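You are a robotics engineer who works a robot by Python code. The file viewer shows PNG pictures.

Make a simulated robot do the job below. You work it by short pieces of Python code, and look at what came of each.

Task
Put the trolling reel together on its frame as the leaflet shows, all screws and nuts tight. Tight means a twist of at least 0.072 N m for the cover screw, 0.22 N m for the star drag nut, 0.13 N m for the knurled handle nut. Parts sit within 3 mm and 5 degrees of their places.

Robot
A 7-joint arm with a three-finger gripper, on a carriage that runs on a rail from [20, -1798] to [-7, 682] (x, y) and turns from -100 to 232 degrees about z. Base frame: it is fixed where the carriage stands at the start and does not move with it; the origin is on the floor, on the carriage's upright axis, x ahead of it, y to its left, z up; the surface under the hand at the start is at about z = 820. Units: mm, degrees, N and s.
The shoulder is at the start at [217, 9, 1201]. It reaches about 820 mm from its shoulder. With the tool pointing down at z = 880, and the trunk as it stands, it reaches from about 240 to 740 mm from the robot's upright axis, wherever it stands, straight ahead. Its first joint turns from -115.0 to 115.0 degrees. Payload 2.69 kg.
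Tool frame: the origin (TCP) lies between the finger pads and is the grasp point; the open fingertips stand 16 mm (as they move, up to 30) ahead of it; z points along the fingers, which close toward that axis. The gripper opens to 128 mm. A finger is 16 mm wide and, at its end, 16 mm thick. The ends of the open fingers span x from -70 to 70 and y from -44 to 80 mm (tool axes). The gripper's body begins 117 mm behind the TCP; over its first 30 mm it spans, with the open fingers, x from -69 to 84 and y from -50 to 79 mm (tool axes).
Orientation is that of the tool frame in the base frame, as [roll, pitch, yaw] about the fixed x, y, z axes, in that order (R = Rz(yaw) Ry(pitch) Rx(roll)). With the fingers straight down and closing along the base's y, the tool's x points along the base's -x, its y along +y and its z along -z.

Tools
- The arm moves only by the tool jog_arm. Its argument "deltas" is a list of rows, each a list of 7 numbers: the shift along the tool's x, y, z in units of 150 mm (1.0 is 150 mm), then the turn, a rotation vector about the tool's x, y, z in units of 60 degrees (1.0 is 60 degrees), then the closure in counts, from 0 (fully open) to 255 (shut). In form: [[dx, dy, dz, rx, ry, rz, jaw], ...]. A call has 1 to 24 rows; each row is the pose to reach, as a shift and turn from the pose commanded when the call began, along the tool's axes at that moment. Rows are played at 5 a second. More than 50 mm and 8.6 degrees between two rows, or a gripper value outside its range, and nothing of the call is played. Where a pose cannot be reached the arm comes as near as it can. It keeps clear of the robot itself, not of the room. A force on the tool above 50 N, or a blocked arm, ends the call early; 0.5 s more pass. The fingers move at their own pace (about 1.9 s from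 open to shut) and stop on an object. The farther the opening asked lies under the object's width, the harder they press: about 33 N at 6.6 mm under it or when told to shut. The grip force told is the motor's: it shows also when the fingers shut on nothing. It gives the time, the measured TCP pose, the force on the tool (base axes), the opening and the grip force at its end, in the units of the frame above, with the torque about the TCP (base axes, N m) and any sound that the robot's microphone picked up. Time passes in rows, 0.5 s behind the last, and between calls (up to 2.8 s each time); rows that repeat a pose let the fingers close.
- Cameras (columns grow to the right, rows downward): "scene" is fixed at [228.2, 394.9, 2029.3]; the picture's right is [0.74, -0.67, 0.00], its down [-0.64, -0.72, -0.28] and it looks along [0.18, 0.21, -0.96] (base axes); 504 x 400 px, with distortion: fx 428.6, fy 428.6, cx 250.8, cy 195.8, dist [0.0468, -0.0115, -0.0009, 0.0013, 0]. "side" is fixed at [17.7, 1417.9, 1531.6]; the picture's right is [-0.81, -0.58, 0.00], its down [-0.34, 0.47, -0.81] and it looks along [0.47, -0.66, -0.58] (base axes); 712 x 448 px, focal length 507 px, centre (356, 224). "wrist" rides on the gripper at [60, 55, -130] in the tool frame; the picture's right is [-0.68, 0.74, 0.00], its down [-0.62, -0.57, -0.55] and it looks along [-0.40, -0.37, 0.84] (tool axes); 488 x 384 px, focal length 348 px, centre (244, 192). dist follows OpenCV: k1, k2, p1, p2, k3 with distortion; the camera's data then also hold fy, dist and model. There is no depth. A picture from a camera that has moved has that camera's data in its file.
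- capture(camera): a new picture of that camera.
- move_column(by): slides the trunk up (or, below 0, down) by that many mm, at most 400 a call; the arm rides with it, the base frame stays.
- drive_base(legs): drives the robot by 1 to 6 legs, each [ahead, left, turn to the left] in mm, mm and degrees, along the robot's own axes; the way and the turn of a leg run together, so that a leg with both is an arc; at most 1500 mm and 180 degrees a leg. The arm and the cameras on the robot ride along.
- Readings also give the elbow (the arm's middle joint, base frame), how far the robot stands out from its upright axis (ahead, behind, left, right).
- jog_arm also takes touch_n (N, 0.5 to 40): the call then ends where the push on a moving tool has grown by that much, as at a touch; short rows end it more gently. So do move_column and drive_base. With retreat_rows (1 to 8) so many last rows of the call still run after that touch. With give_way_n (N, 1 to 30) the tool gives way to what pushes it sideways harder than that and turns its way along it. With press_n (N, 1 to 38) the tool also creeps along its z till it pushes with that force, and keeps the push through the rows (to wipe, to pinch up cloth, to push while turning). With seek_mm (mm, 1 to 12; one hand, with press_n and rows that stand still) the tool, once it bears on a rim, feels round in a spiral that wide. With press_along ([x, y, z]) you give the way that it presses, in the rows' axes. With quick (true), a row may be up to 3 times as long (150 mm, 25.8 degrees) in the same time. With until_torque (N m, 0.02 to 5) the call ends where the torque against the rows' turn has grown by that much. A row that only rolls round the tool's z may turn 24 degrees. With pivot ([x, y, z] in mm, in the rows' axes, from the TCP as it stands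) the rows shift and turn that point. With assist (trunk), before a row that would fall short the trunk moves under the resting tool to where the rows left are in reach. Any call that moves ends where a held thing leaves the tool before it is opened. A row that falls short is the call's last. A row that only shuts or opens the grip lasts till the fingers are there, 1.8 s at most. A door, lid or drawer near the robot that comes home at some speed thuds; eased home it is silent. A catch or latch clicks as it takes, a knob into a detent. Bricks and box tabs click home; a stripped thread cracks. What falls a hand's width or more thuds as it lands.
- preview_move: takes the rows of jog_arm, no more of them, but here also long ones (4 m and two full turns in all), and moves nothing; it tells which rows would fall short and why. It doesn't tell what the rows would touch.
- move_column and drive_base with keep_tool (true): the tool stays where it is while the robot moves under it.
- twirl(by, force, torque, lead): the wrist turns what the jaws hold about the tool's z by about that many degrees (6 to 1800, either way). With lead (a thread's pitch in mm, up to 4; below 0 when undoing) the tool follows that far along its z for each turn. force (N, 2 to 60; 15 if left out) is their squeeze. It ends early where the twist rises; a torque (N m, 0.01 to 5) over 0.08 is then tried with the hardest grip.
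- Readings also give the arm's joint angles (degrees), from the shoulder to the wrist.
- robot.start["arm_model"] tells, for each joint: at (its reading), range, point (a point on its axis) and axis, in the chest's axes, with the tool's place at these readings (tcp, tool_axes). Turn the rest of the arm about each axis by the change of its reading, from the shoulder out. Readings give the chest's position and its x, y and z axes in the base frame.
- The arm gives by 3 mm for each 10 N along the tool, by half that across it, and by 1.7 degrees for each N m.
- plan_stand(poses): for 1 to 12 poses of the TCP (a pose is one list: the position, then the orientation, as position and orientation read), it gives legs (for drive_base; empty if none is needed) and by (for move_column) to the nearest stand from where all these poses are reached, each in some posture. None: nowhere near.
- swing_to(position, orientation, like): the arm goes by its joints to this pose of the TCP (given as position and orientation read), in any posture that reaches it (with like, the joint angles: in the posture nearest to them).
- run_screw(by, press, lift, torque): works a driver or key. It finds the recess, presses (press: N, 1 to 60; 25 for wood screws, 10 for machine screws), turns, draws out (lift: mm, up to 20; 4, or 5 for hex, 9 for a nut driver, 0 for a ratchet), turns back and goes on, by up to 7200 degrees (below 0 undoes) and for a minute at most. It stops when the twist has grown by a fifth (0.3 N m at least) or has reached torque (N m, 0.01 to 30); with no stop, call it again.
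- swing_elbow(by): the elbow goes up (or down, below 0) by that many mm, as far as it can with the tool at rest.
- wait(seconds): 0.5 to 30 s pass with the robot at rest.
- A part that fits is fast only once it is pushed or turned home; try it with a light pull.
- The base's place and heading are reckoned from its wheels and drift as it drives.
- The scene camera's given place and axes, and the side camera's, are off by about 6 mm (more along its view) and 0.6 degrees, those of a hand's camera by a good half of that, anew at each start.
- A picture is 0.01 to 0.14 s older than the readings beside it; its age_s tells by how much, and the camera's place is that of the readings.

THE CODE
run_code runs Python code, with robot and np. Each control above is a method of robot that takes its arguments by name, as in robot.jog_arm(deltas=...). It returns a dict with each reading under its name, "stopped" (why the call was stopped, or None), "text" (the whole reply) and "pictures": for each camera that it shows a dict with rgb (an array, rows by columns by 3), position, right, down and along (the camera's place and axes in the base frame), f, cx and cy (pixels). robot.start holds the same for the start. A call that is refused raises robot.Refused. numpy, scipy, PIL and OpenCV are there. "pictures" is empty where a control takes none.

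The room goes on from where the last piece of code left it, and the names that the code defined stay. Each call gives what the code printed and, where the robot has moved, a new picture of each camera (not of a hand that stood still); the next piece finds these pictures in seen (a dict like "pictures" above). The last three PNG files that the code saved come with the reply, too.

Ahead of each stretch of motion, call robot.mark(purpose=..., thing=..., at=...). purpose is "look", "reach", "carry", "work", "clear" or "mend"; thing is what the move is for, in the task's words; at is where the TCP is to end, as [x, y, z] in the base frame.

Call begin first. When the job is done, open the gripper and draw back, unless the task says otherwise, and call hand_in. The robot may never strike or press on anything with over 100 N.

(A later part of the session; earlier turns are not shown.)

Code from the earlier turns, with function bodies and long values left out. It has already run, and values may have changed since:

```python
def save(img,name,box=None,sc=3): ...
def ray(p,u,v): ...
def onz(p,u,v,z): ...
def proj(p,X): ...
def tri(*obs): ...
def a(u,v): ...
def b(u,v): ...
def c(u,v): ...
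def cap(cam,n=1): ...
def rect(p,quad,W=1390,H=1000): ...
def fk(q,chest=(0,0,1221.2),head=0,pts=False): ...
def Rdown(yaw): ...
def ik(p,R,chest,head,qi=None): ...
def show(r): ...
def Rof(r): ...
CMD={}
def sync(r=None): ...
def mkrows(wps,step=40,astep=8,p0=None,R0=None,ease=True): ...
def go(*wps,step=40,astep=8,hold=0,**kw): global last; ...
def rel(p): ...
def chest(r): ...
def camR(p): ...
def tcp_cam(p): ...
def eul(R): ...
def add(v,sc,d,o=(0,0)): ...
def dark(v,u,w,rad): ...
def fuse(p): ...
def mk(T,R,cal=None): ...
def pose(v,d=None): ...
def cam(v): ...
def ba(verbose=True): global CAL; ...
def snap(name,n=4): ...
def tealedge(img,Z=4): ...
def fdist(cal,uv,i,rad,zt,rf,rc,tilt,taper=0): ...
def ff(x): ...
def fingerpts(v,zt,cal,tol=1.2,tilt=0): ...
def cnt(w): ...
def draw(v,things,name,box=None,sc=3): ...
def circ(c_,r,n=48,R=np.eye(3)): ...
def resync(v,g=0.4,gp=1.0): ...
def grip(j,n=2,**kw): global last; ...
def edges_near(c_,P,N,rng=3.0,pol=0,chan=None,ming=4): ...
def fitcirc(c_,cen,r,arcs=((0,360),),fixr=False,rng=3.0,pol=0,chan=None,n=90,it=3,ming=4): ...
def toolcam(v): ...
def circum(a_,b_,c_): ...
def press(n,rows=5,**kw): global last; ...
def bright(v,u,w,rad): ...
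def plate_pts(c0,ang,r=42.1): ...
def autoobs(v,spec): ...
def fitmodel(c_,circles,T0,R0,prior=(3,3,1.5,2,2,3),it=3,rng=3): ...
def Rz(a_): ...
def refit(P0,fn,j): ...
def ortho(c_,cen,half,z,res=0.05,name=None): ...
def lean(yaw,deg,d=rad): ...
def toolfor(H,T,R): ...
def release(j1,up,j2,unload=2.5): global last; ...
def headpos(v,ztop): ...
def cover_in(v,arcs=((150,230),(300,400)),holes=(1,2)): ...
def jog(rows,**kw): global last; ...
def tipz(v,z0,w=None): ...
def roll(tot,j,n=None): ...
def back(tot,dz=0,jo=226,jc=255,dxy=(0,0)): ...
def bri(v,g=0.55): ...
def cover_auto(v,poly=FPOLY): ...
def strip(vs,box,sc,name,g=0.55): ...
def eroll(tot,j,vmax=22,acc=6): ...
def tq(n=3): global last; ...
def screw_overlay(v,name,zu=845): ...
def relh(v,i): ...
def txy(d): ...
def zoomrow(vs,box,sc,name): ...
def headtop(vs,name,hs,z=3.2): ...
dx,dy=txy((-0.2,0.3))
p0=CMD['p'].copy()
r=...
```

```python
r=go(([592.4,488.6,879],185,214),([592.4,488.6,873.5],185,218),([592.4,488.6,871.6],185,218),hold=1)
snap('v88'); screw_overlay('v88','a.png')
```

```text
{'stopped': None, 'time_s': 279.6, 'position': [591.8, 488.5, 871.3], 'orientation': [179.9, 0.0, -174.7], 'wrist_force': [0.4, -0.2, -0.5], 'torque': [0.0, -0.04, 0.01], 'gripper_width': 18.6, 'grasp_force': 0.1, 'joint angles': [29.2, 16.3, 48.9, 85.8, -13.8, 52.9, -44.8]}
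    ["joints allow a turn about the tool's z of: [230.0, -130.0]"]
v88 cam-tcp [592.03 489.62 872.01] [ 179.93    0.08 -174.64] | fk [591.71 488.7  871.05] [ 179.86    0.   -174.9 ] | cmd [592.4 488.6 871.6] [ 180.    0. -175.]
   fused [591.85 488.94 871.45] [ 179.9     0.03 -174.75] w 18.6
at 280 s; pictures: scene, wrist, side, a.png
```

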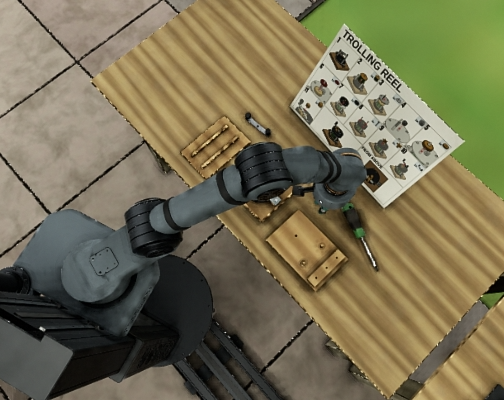

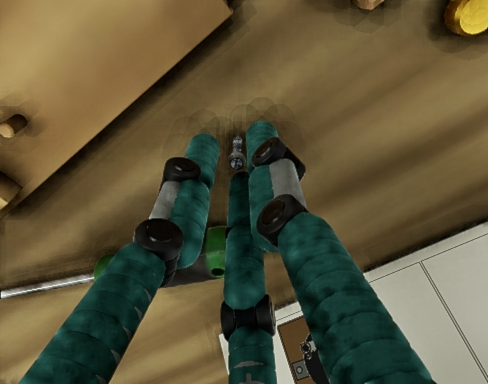

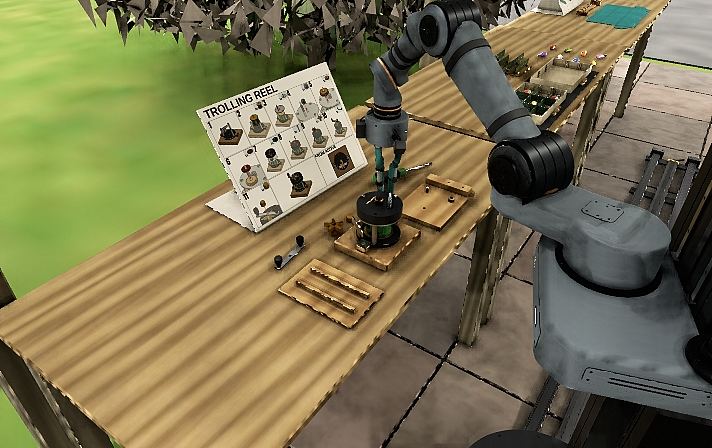

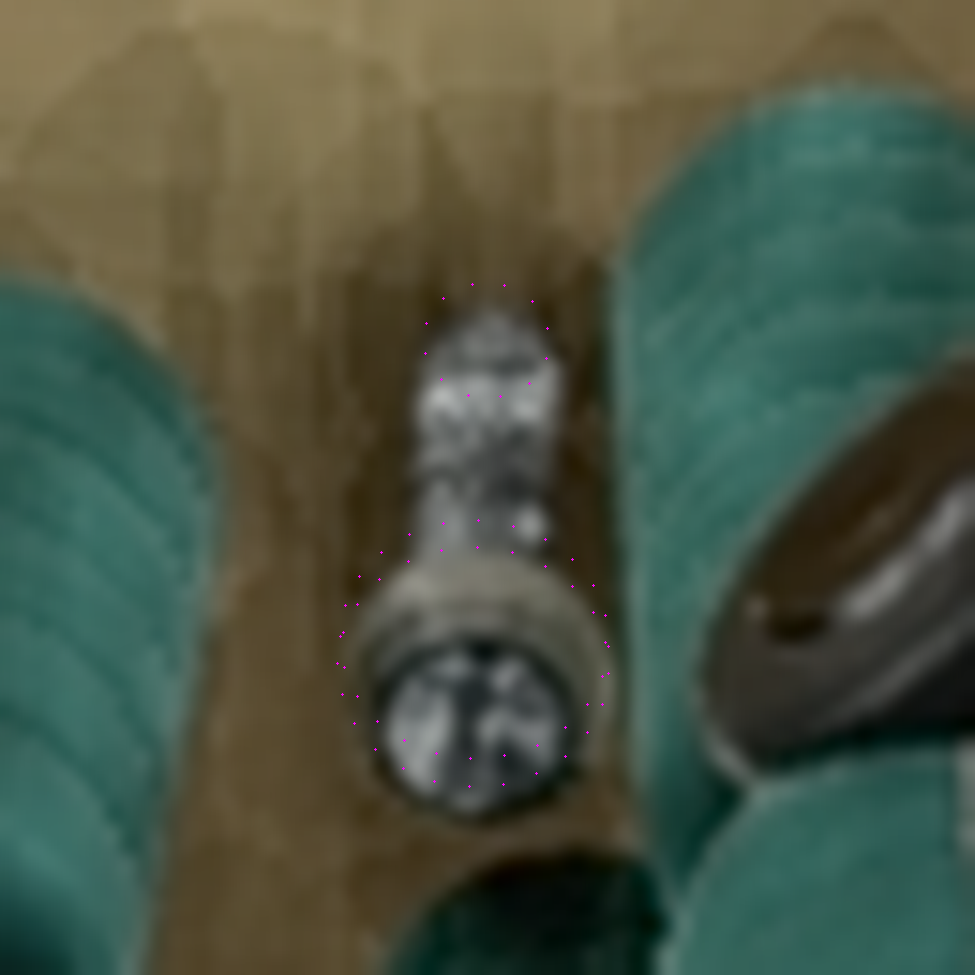

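```python
screw_overlay('v72','a.png'); screw_overlay('v73','b.png'); screw_overlay('v74','c.png',zu=pose('v74')[0][2]-26.6)
```

```text
at 280 s; pictures: a.png, b.png, c.png
```

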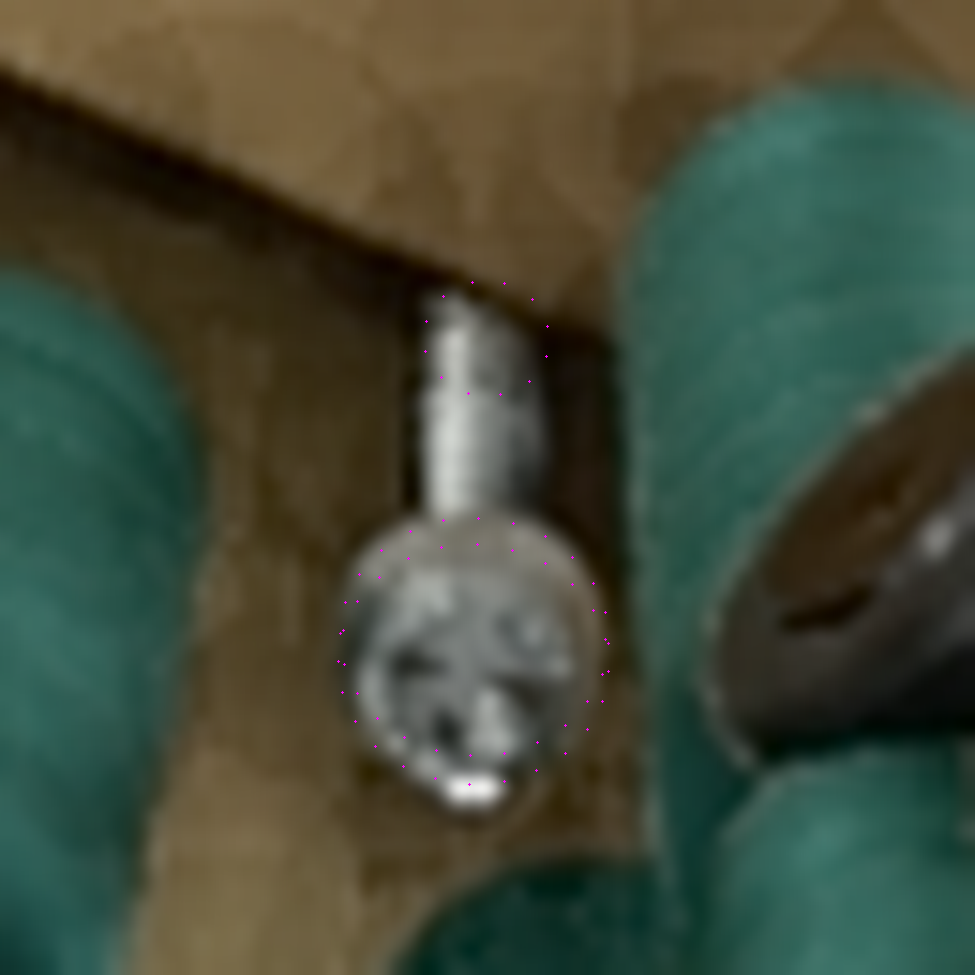

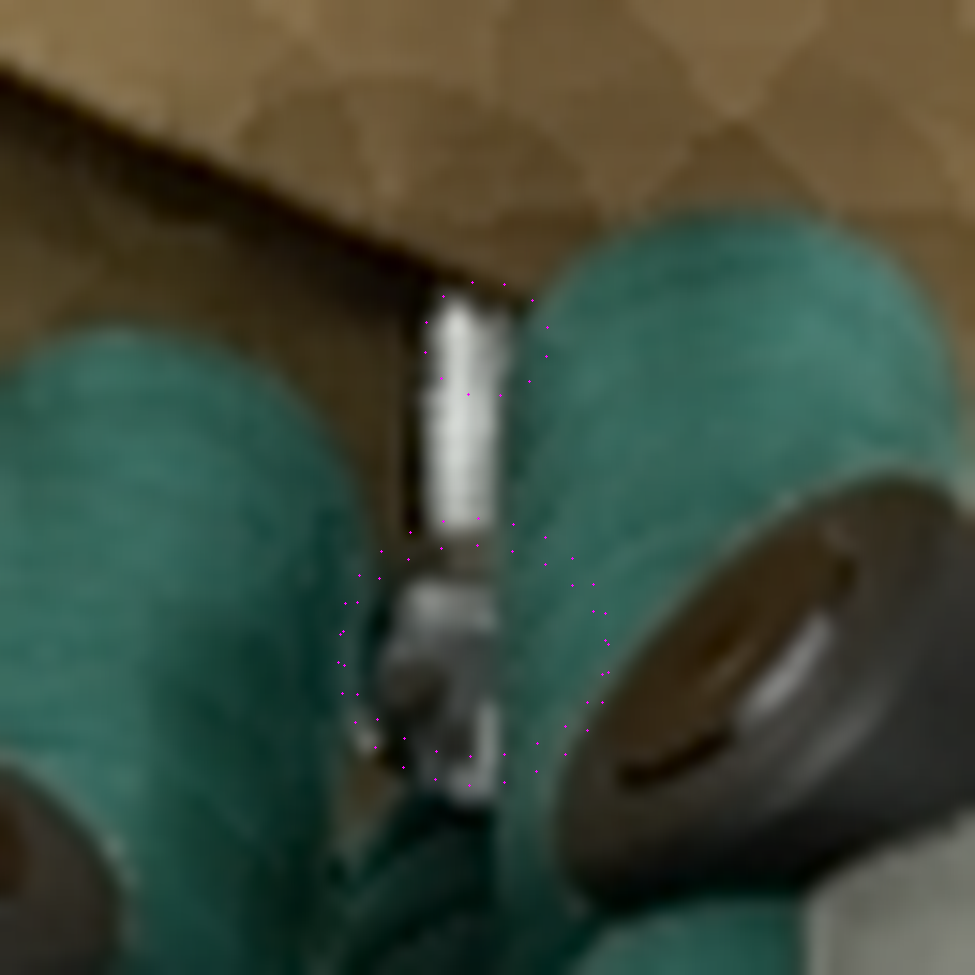

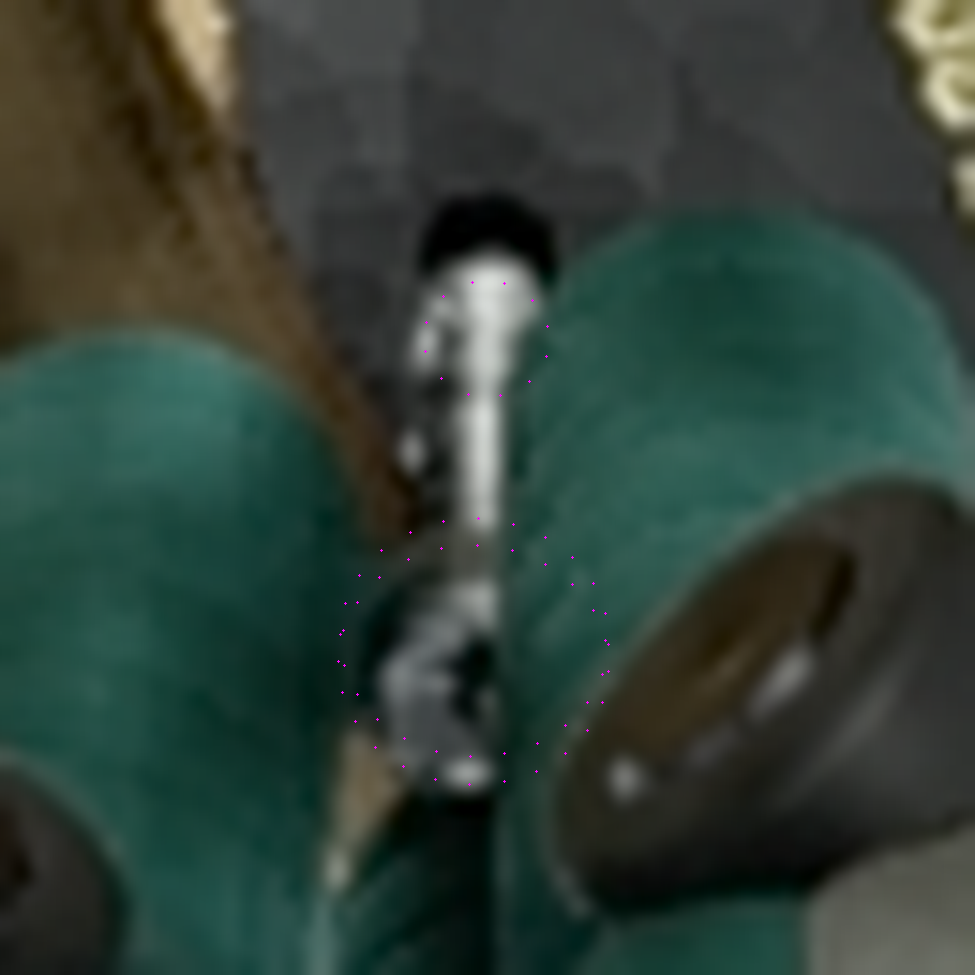

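```python
r=go(([593.1,488.1,871.7],185,222),hold=1)
r=grip(255,2)
snap('v89'); screw_overlay('v89','a.png')
```

```text
{'stopped': None, 'time_s': 280.3, 'position': [592.4, 487.9, 871.0], 'orientation': [179.9, 0.0, -175.0], 'wrist_force': [0.1, 0.0, 0.6], 'torque': [0.02, 0.0, -0.01], 'gripper_width': 16.3, 'grasp_force': 0.0, 'joint angles': [29.2, 16.3, 49.1, 85.5, -13.8, 53.0, -44.9]}
    ["joints allow a turn about the tool's z of: [230.0, -130.0]"]
{'stopped': None, 'time_s': 281.3, 'position': [592.5, 487.9, 871.1], 'orientation': [179.9, 0.0, -175.0], 'wrist_force': [0.5, -0.9, 0.4], 'torque': [0.03, 0.0, 0.03], 'gripper_width': 8.9, 'grasp_force': 32.9, 'joint angles': [29.2, 16.3, 49.1, 85.5, -13.8, 53.0, -44.9]}
    ['mean force: [-0.12, -0.01, 0.38]', "joints allow a turn about the tool's z of: [230.0, -130.0]"]
v89 cam-tcp [591.8  488.1  870.93] [ 179.95   -0.03 -174.77] | fk [592.93 488.25 870.55] [ 179.85    0.03 -174.86] | cmd [593.1 488.1 871.7] [ 180.    0. -175.]
   fused [592.41 488.09 870.86] [ 179.9     0.   -174.87] w 8.9
at 281 s; pictures: scene, wrist, side, a.png
```

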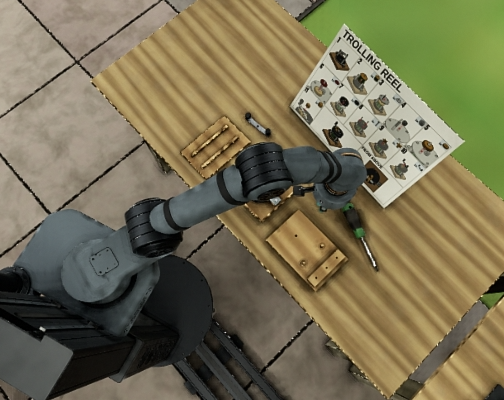

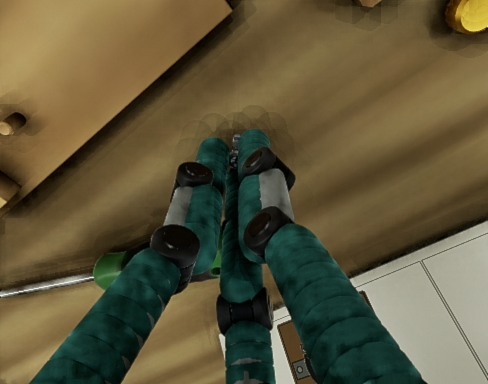

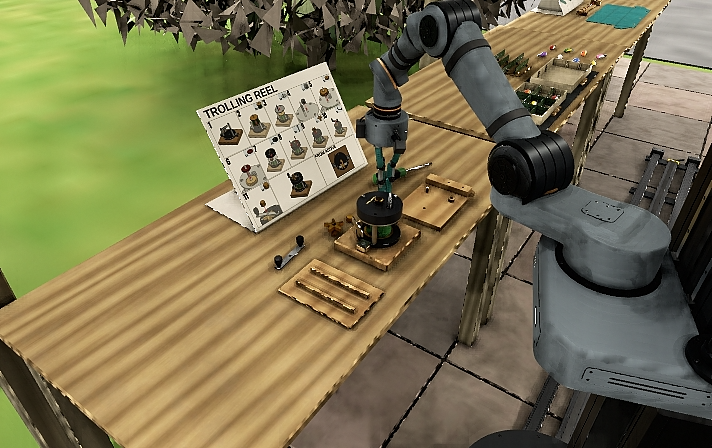

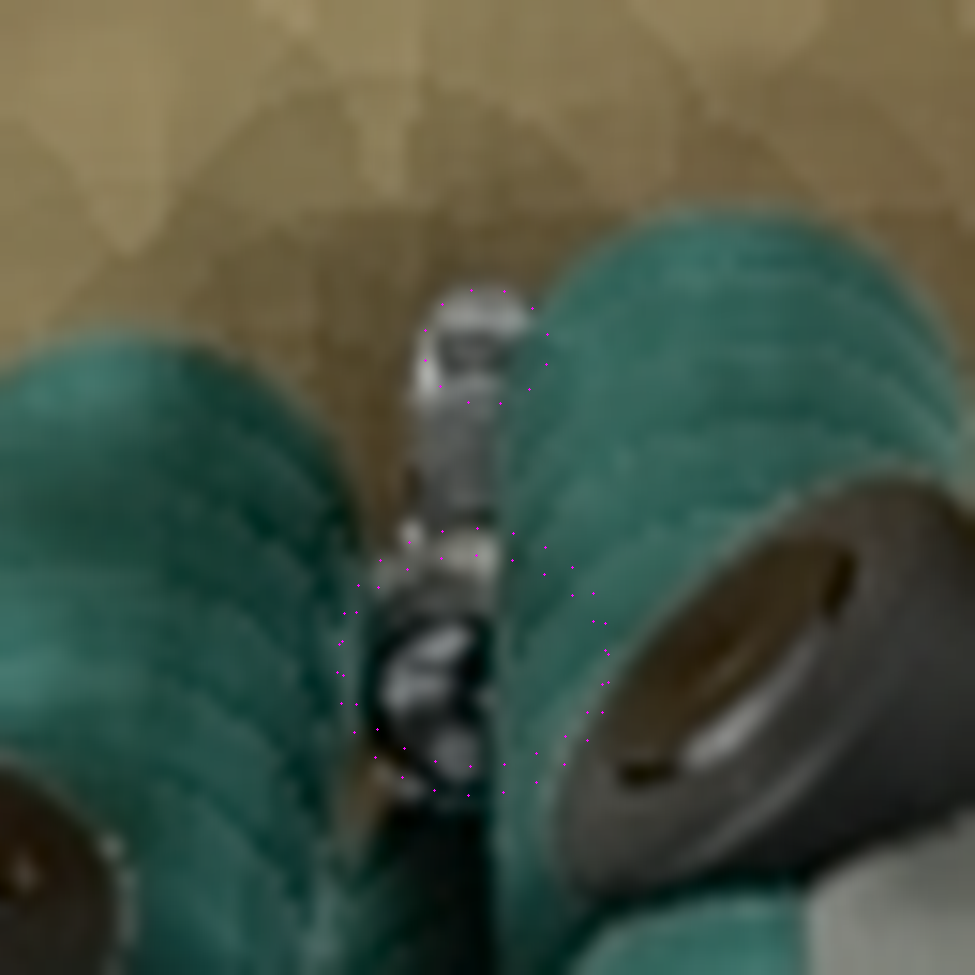

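```python
robot.mark(purpose='carry',thing='cover screw 3',at=[488.2,686.9,957.5])
r=go(([593.1,488.1,885],185),([588,505,950],205),([560,590,1000],238),([515,680,1002],275),([490,686.7,996],288),([488.2,686.9,989],290),([488.2,686.9,986],290),hold=1)
snap('v90'); d=relh('v90',2); screw_overlay('v90','a.png',zu=pose('v90')[0][2]-25.9)
```

```text
{'stopped': None, 'time_s': 284.7, 'position': [487.4, 685.9, 984.2], 'orientation': [-180.0, 0.1, -69.9], 'wrist_force': [0.2, 0.5, -0.2], 'torque': [0.03, 0.0, 0.01], 'gripper_width': 8.9, 'grasp_force': 32.8, 'joint angles': [27.5, -9.2, 11.1, 123.0, -14.0, 53.4, -122.7]}
    ["joints allow a turn about the tool's z of: [320.0, -50.0]"]
v90 cam-tcp [487.32 687.83 984.93] [-179.85    0.17  -69.9 ] | fk [487.3  686.4  985.73] [-179.87    0.04  -69.92] | cmd [488.2 686.9 986. ] [180.   0. -70.]
   fused [487.34 686.71 984.95] [-179.91    0.1   -69.9 ] w 8.9
  fit [-0.64  0.07 -0.9  -0.   -0.    0.  ] sd [0.05 0.07 0.13 0.05 0.05 0.2 ] med 0.13
   rel [  0.25   0.16 -57.87]
at 285 s; pictures: scene, wrist, side, a.png
```

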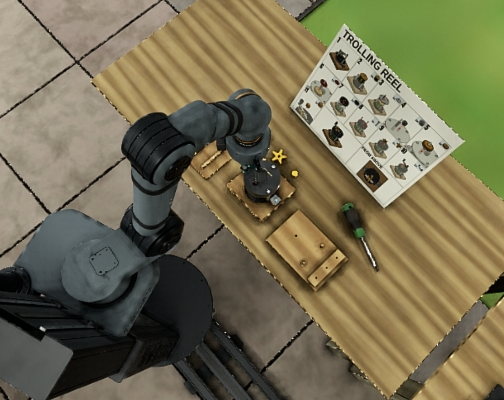

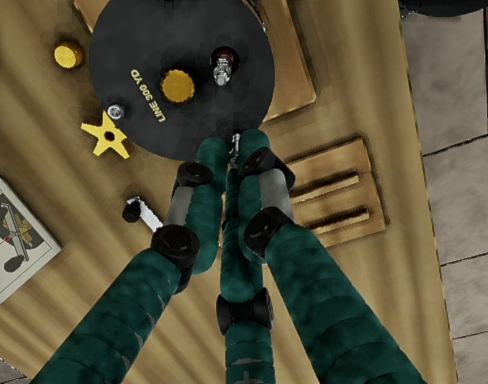

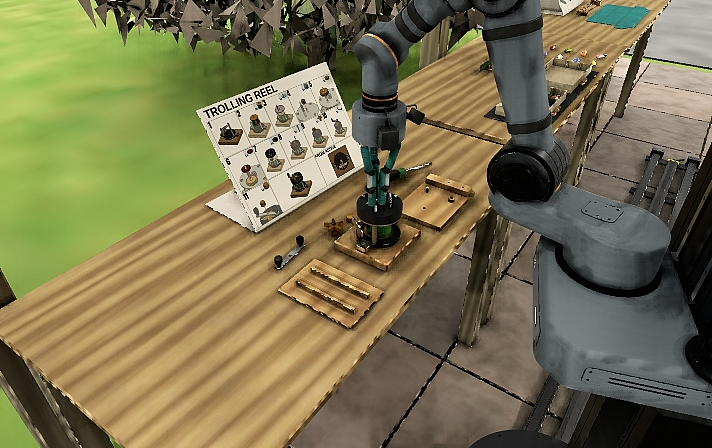

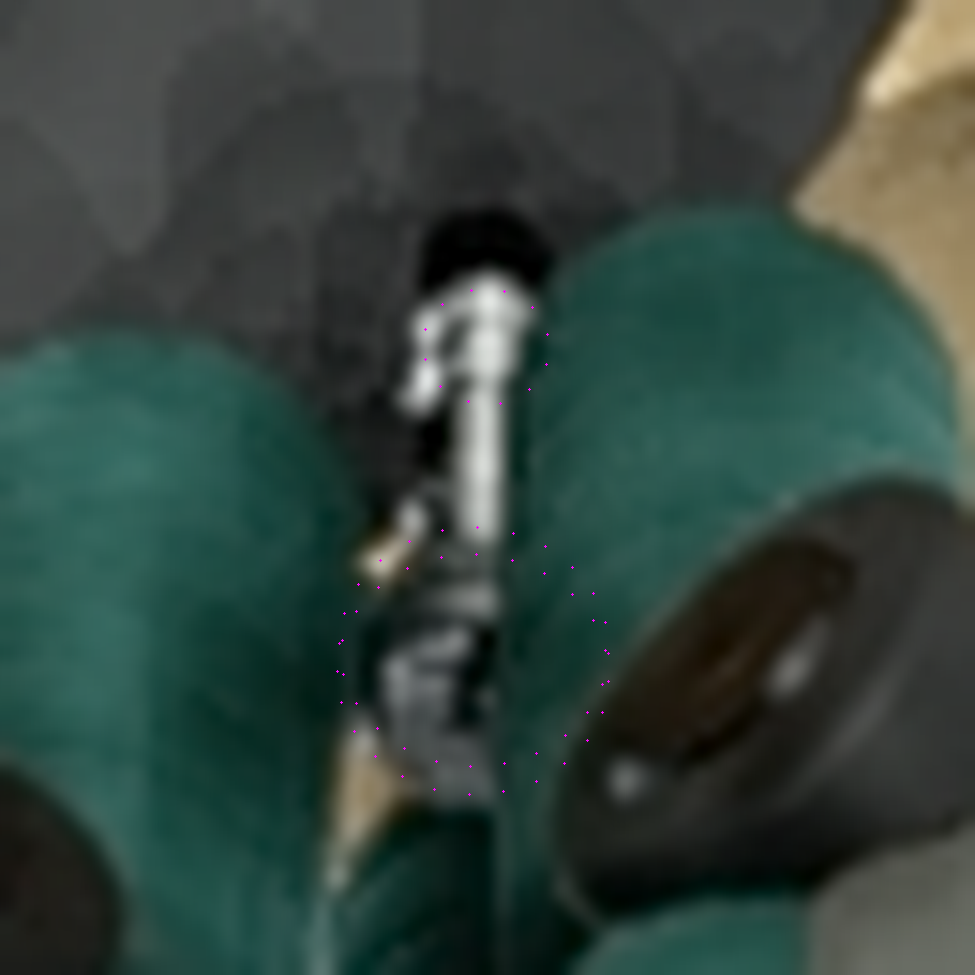

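```python
r=go(([488.0,687.1,980],290),([488.0,687.1,955],290),step=4,touch_n=3)
snap('v91'); d=relh('v91',2); strip(['v75','v91'],(205,115,270,180),10,'a.png',0.6)
```

```text
{'stopped': "stopped in row 9: the force on the tool changed by as much as was asked; the commanded pose now lies on the row's line, as far along as the tool got", 'time_s': 287.0, 'position': [487.7, 687.6, 960.8], 'orientation': [-180.0, 0.0, -70.0], 'wrist_force': [-0.6, -0.3, 0.8], 'torque': [0.0, 0.0, -0.02], 'gripper_width': 8.9, 'grasp_force': 33.0, 'joint angles': [27.3, -9.0, 14.6, 125.7, -11.9, 46.1, -120.4]}
    ["joints allow a turn about the tool's z of: [320.0, -60.0]", "stopped in row 9: the force on the tool changed by as much as was asked; the commanded pose now lies on the row's line, as far along as the tool got"]
v91 cam-tcp [488.13 689.38 961.89] [-179.77    0.06  -69.87] | fk [487.77 686.95 959.83] [-179.91    0.05  -70.11] | cmd [487.7 687.6 960.8] [-180.    0.  -70.]
   fused [487.87 687.97 960.84] [-179.89    0.04  -69.99] w 8.9
  fit [-0.45  0.53  0.66  0.   -0.    0.  ] sd [0.05 0.06 0.1  0.05 0.05 0.2 ] med 0.12
   rel [ -0.08  -0.64 -32.19]
at 287 s; pictures: scene, wrist, side, a.png
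```

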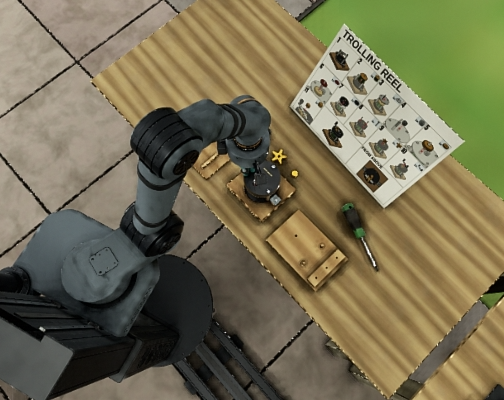

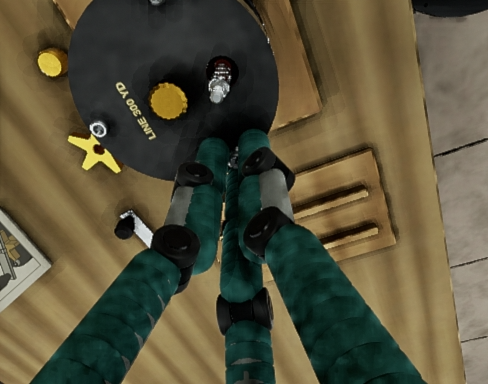

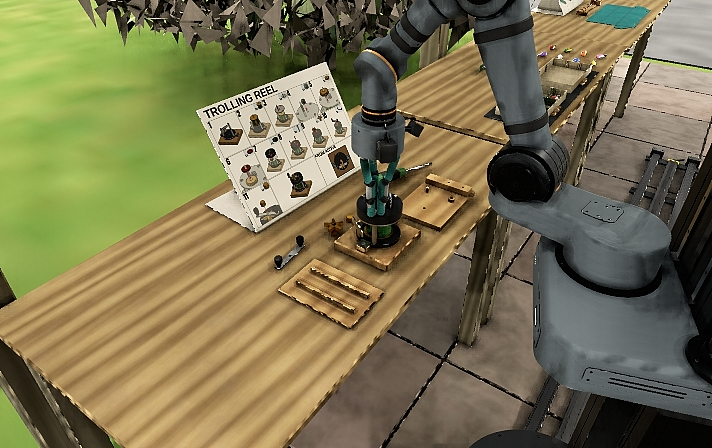

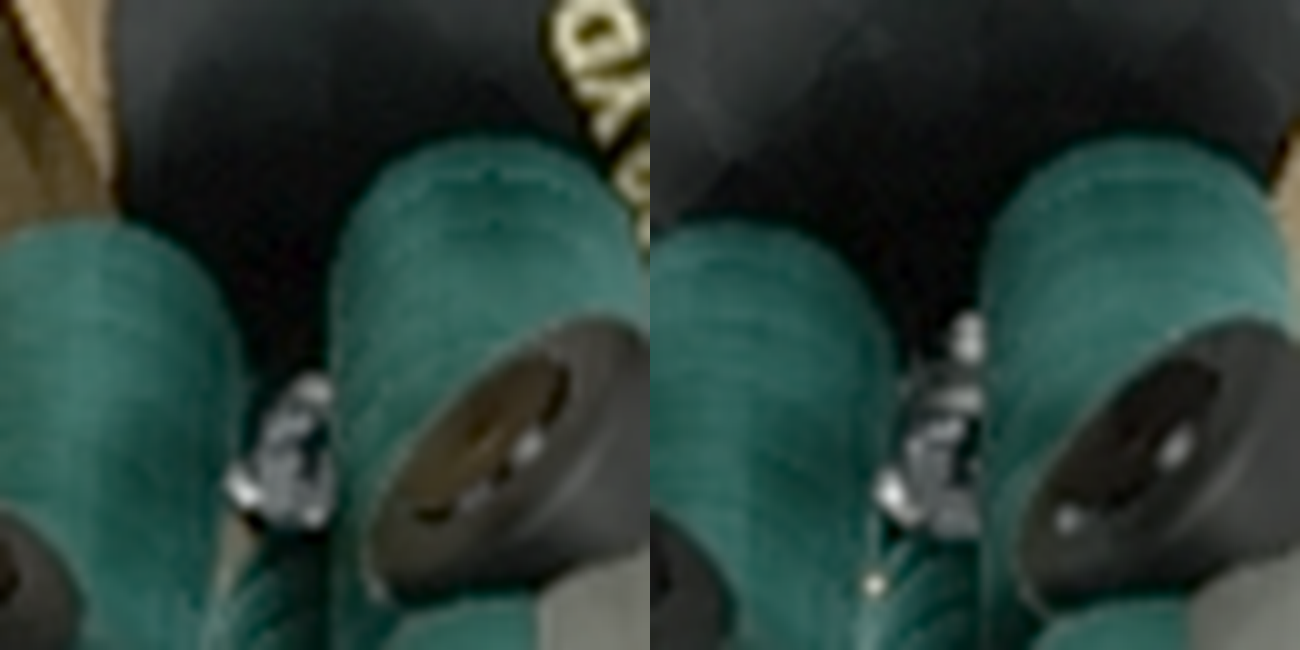

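```python
r=go(([487.65,686.95,961.0],290),([487.65,686.95,960.5],290),([487.65,686.95,955],290),step=1.2,touch_n=3)
snap('v92'); d=relh('v92',2); strip(['v75','v92'],(205,115,270,180),10,'a.png',0.6)
```

```text
{'stopped': "stopped in row 6: the force on the tool changed by as much as was asked; the commanded pose now lies on the row's line, as far along as the tool got", 'time_s': 288.6, 'position': [487.2, 687.0, 957.0], 'orientation': [-180.0, 0.1, -70.0], 'wrist_force': [-0.4, -0.3, 0.6], 'torque': [0.05, 0.03, -0.01], 'gripper_width': 8.9, 'grasp_force': 32.6, 'joint angles': [27.4, -9.0, 15.1, 125.9, -11.6, 45.3, -120.4]}
    ["joints allow a turn about the tool's z of: [320.0, -60.0]", "stopped in row 6: the force on the tool changed by as much as was asked; the commanded pose now lies on the row's line, as far along as the tool got"]
v92 cam-tcp [487.59 687.2  956.67] [-179.84    0.11  -69.91] | fk [487.95 686.47 956.75] [-179.92    0.1   -70.05] | cmd [487.2 687.  957. ] [-180.     0.1  -70. ]
   fused [487.58 686.89 956.81] [-179.92    0.1   -69.99] w 8.9
  fit [-1.05  0.03 -0.2   0.   -0.    0.  ] sd [0.04 0.05 0.11 0.05 0.05 0.2 ] med 0.14
   rel [ -0.4   -0.06 -29.01]
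at 289 s; pictures: scene, wrist, side, a.png
```

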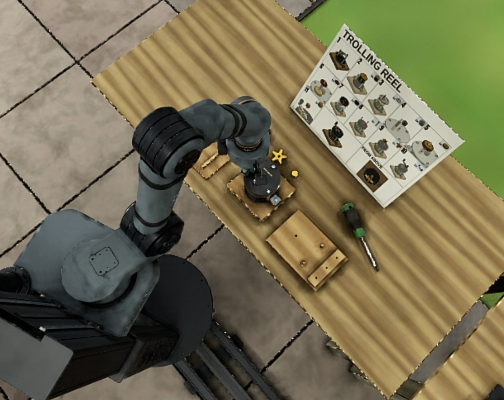

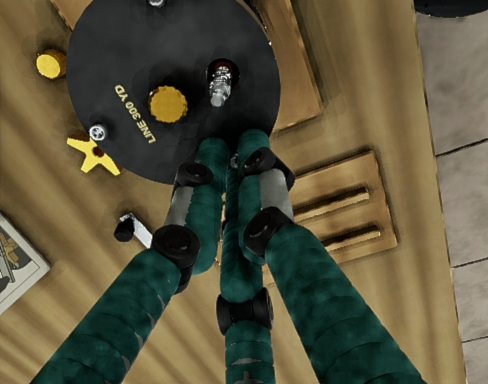

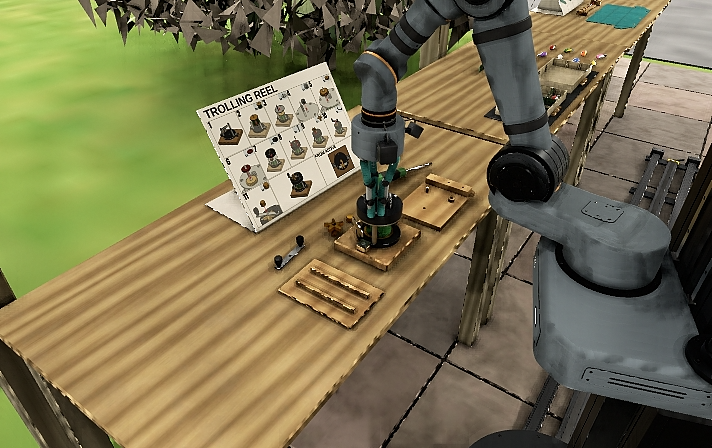

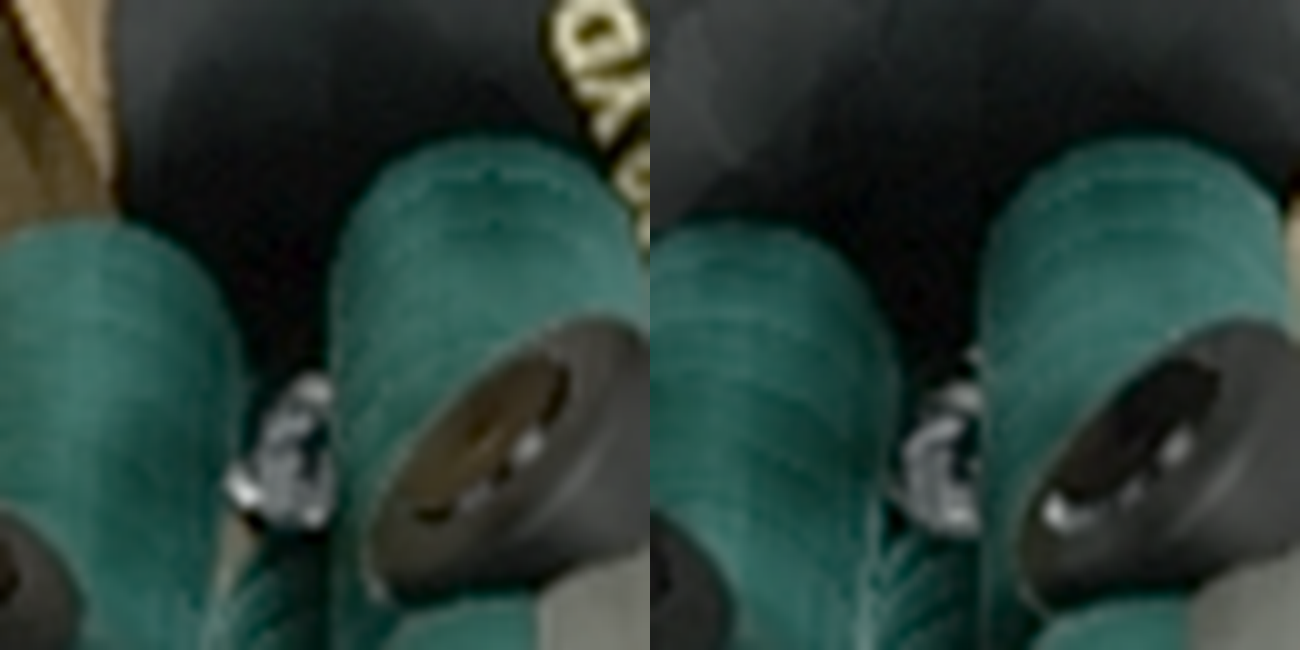

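```python
robot.mark(purpose='work',thing='cover screw 3',at=[487.7,687.0,957.0])
r=jog([[0,0,0,0,0,0,255]]*2+eroll(170,255),press_n=4)
snap('v93'); d=relh('v93',2)
r=jog([[0,0,-0.8/150,0,0,0,255]]+[[0,0,-1.6/150,0,0,0,255]]*3)
snap('v94'); d=relh('v94',2)
```

```text
{'stopped': None, 'time_s': 291.6, 'position': [487.2, 687.0, 956.6], 'orientation': [179.9, -0.2, 120.1], 'wrist_force': [-0.8, 3.0, 4.7], 'torque': [0.09, 0.0, 0.02], 'gripper_width': 8.9, 'grasp_force': 32.9, 'joint angles': [2.8, 28.7, 17.2, 122.7, -11.9, 46.8, 35.8]}
    ["joints allow a turn about the tool's z of: [150.0, -230.0]"]
v93 cam-tcp [488.65 686.29 957.05] [179.95  -0.09 120.28] | fk [488.08 687.15 956.06] [179.96  -0.23 120.14] | cmd [487.2 687.  956.6] [179.9  -0.2 120.1]
   fused [487.98 686.82 956.57] [179.94  -0.18 120.17] w 8.9
  fit [-0.73 -0.05 -0.52  0.   -0.    0.  ] sd [0.18 0.38 0.57 0.05 0.05 0.2 ] med 0.13
   rel [ -0.47  -0.06 -29.1 ]
{'stopped': None, 'time_s': 292.5, 'position': [487.3, 687.0, 956.6], 'orientation': [-180.0, -0.2, 120.2], 'wrist_force': [-1.0, 2.3, 0.2], 'torque': [0.02, 0.02, 0.0], 'gripper_width': 8.9, 'grasp_force': 32.9, 'joint angles': [2.8, 28.7, 17.2, 122.6, -12.0, 47.0, 35.6]}
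    ['mean force: [-1.39, 2.11, 0.08]', "joints allow a turn about the tool's z of: [150.0, -230.0]"]
v94 cam-tcp [488.7  686.39 957.06] [-179.96   -0.17  120.44] | fk [488.29 686.94 956.27] [-179.97   -0.26  120.31] | cmd [487.3 687.  956.6] [180.   -0.2 120.2]
   fused [488.1  686.78 956.65] [-179.98   -0.21  120.32] w 8.9
  fit [-0.57  0.07 -0.27  0.   -0.    0.  ] sd [0.17 0.36 0.54 0.05 0.05 0.2 ] med 0.12
   rel [ -0.43   0.1  -28.93]
at 293 s; pictures: scene, wrist, side
```

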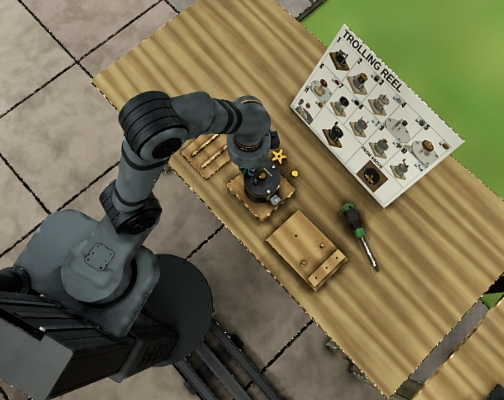

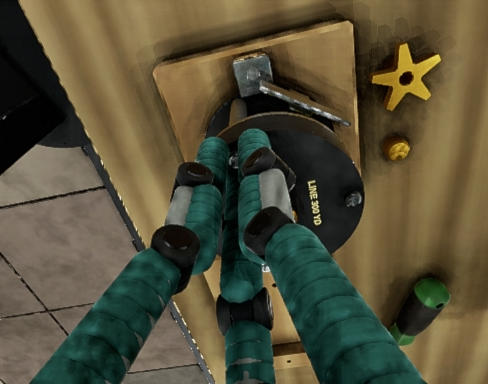

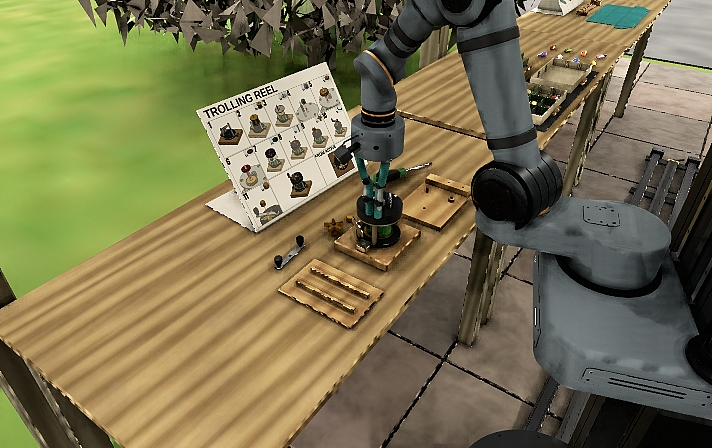

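```python
dx,dy=txy((-0.2,0.3))
r=jog([[dx/150,dy/150,-1.2/150,0,0,0,255]]*3)
```

```text
{'stopped': None, 'time_s': 293.2, 'position': [487.3, 687.1, 956.6], 'orientation': [179.9, -0.3, 120.5], 'wrist_force': [-0.8, 0.1, -3.2], 'torque': [0.04, -0.01, -0.01], 'gripper_width': 8.9, 'grasp_force': 32.9, 'joint angles': [2.8, 28.7, 17.1, 122.7, -12.0, 47.0, 35.6]}
    ['mean force: [-0.77, 0.6, -3.71]', "joints allow a turn about the tool's z of: [150.0, -230.0]"]
at 293 s; pictures: scene, wrist, side
```

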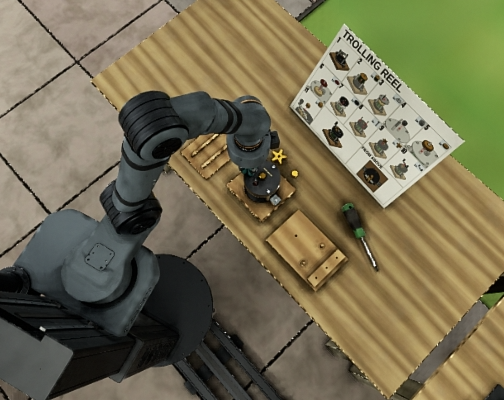

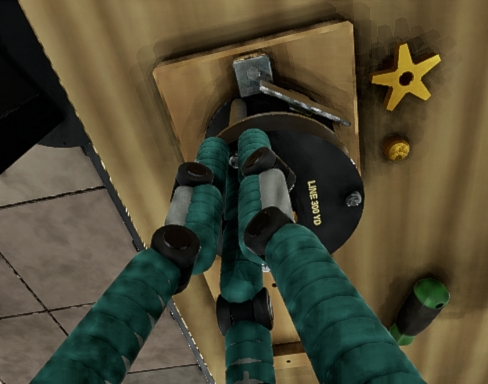

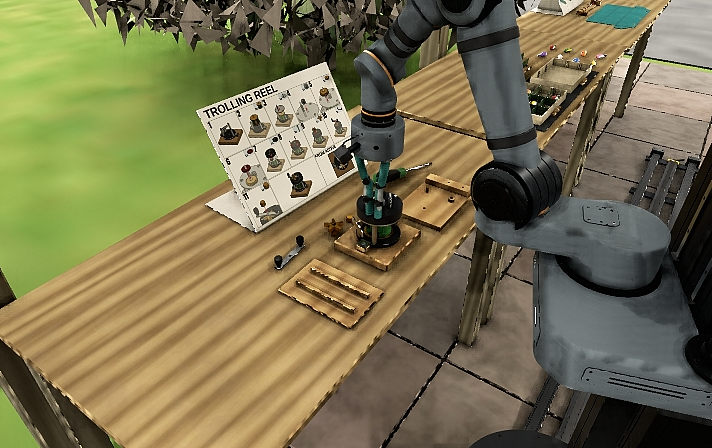

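```python
r=jog(eroll(140,255),until_torque=0.07)
tot=170+140
if not r['stopped']:
    back(320,0.0)
    snap('v95a'); relh('v95a',2)
    r=jog(eroll(320,255),until_torque=0.07); tot+=320
    snap('v95b'); relh('v95b',2)
if not r['stopped']:
    back(320,0.2)
    snap('v96a'); relh('v96a',2)
    r=jog(eroll(320,255),until_torque=0.07); tot+=320
    snap('v96b'); relh('v96b',2)
print(tot)
```

```text
{'stopped': 'stopped in row 5: the torque grew by the amount asked; the commanded pose is now the measured one', 'time_s': 294.7, 'position': [487.3, 687.1, 956.5], 'orientation': [-180.0, -0.2, 65.9], 'wrist_force': [0.3, 1.2, -0.7], 'torque': [-0.02, 0.05, -0.03], 'gripper_width': 8.4, 'grasp_force': 32.8, 'joint angles': [-4.9, 39.7, 18.9, 119.7, -12.5, 48.3, 86.5]}
    ["joints allow a turn about the tool's z of: [90.0, -280.0]", 'stopped in row 5: the torque grew by the amount asked; the commanded pose is now the measured one']
310
at 295 s; pictures: scene, wrist, side
```

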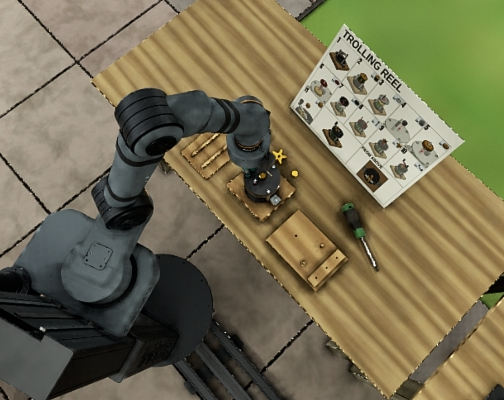

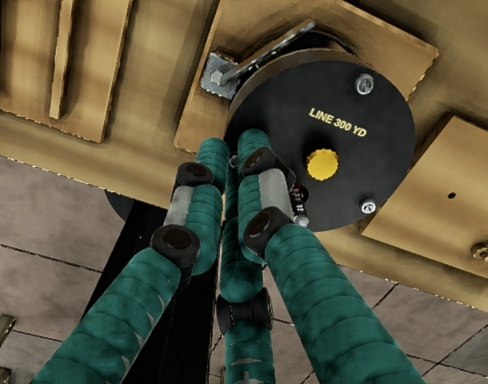

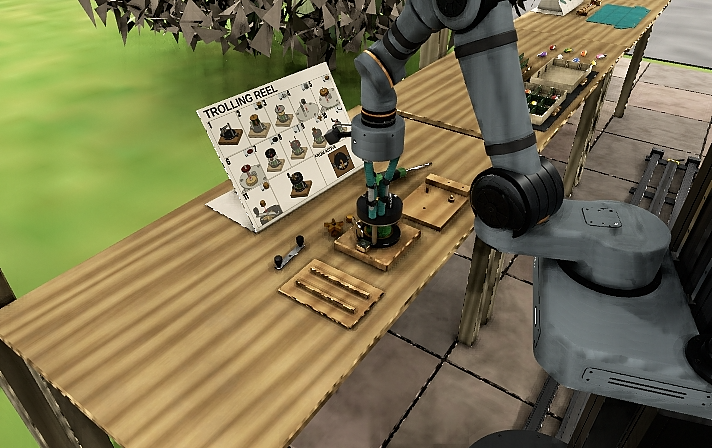

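```python
tot=170+55
back(235,-1.3)
snap('v95a'); relh('v95a',2)
r=jog(eroll(320,255),until_torque=0.07)
snap('v95b'); relh('v95b',2)
strip(['v92','v95a','v95b'],(215,130,260,180),10,'a.png',0.6)
```

```text
{'stopped': None, 'time_s': 298.8, 'position': [487.5, 687.0, 957.4], 'orientation': [-179.8, 0.0, -59.2], 'wrist_force': [1.4, 0.2, -0.2], 'torque': [0.0, -0.04, -0.01], 'gripper_width': 8.7, 'grasp_force': 33.0, 'joint angles': [29.6, -12.4, 15.1, 125.6, -11.6, 45.5, -130.2]}
    ['mean force: [0.47, 0.19, -0.23]', "joints allow a turn about the tool's z of: [330.0, -50.0]"]
v95a cam-tcp [488.77 687.78 957.31] [-179.79    0.2   -59.04] | fk [488.37 686.57 957.67] [-179.77    0.05  -59.15] | cmd [487.5 687.  957.4] [-179.8    0.   -59.2]
   fused [488.22 687.11 957.46] [-179.79    0.08  -59.13] w 8.7
  fit [-0.37  0.29 -0.27  0.01 -0.    0.  ] sd [0.04 0.06 0.09 0.05 0.05 0.2 ] med 0.13
   rel [ -0.34  -0.02 -29.74]
{'stopped': None, 'time_s': 303.3, 'position': [488.1, 687.8, 957.0], 'orientation': [-179.8, -0.1, -18.9], 'wrist_force': [-1.4, 0.3, -0.8], 'torque': [0.0, -0.04, -0.04], 'gripper_width': 8.7, 'grasp_force': 33.2, 'joint angles': [-14.9, 53.3, 21.7, 114.5, -12.9, 50.8, 166.7]}
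    ["joints allow a turn about the tool's z of: [10.0, -360.0]"]
v95b cam-tcp [487.6  688.77 956.73] [-179.6     0.04  -18.77] | fk [488.89 686.42 957.61] [-179.68   -0.2   -18.9 ] | cmd [488.1 687.8 957. ] [-179.8   -0.1  -18.9]
   fused [488.2  687.66 957.11] [-179.69   -0.09  -18.86] w 8.7
  fit [-0.28  0.91  0.08 -0.    0.   -0.  ] sd [0.04 0.07 0.09 0.05 0.05 0.2 ] med 0.12
   rel [ -0.24   0.05 -29.04]
at 303 s; pictures: scene, wrist, side, a.png
```

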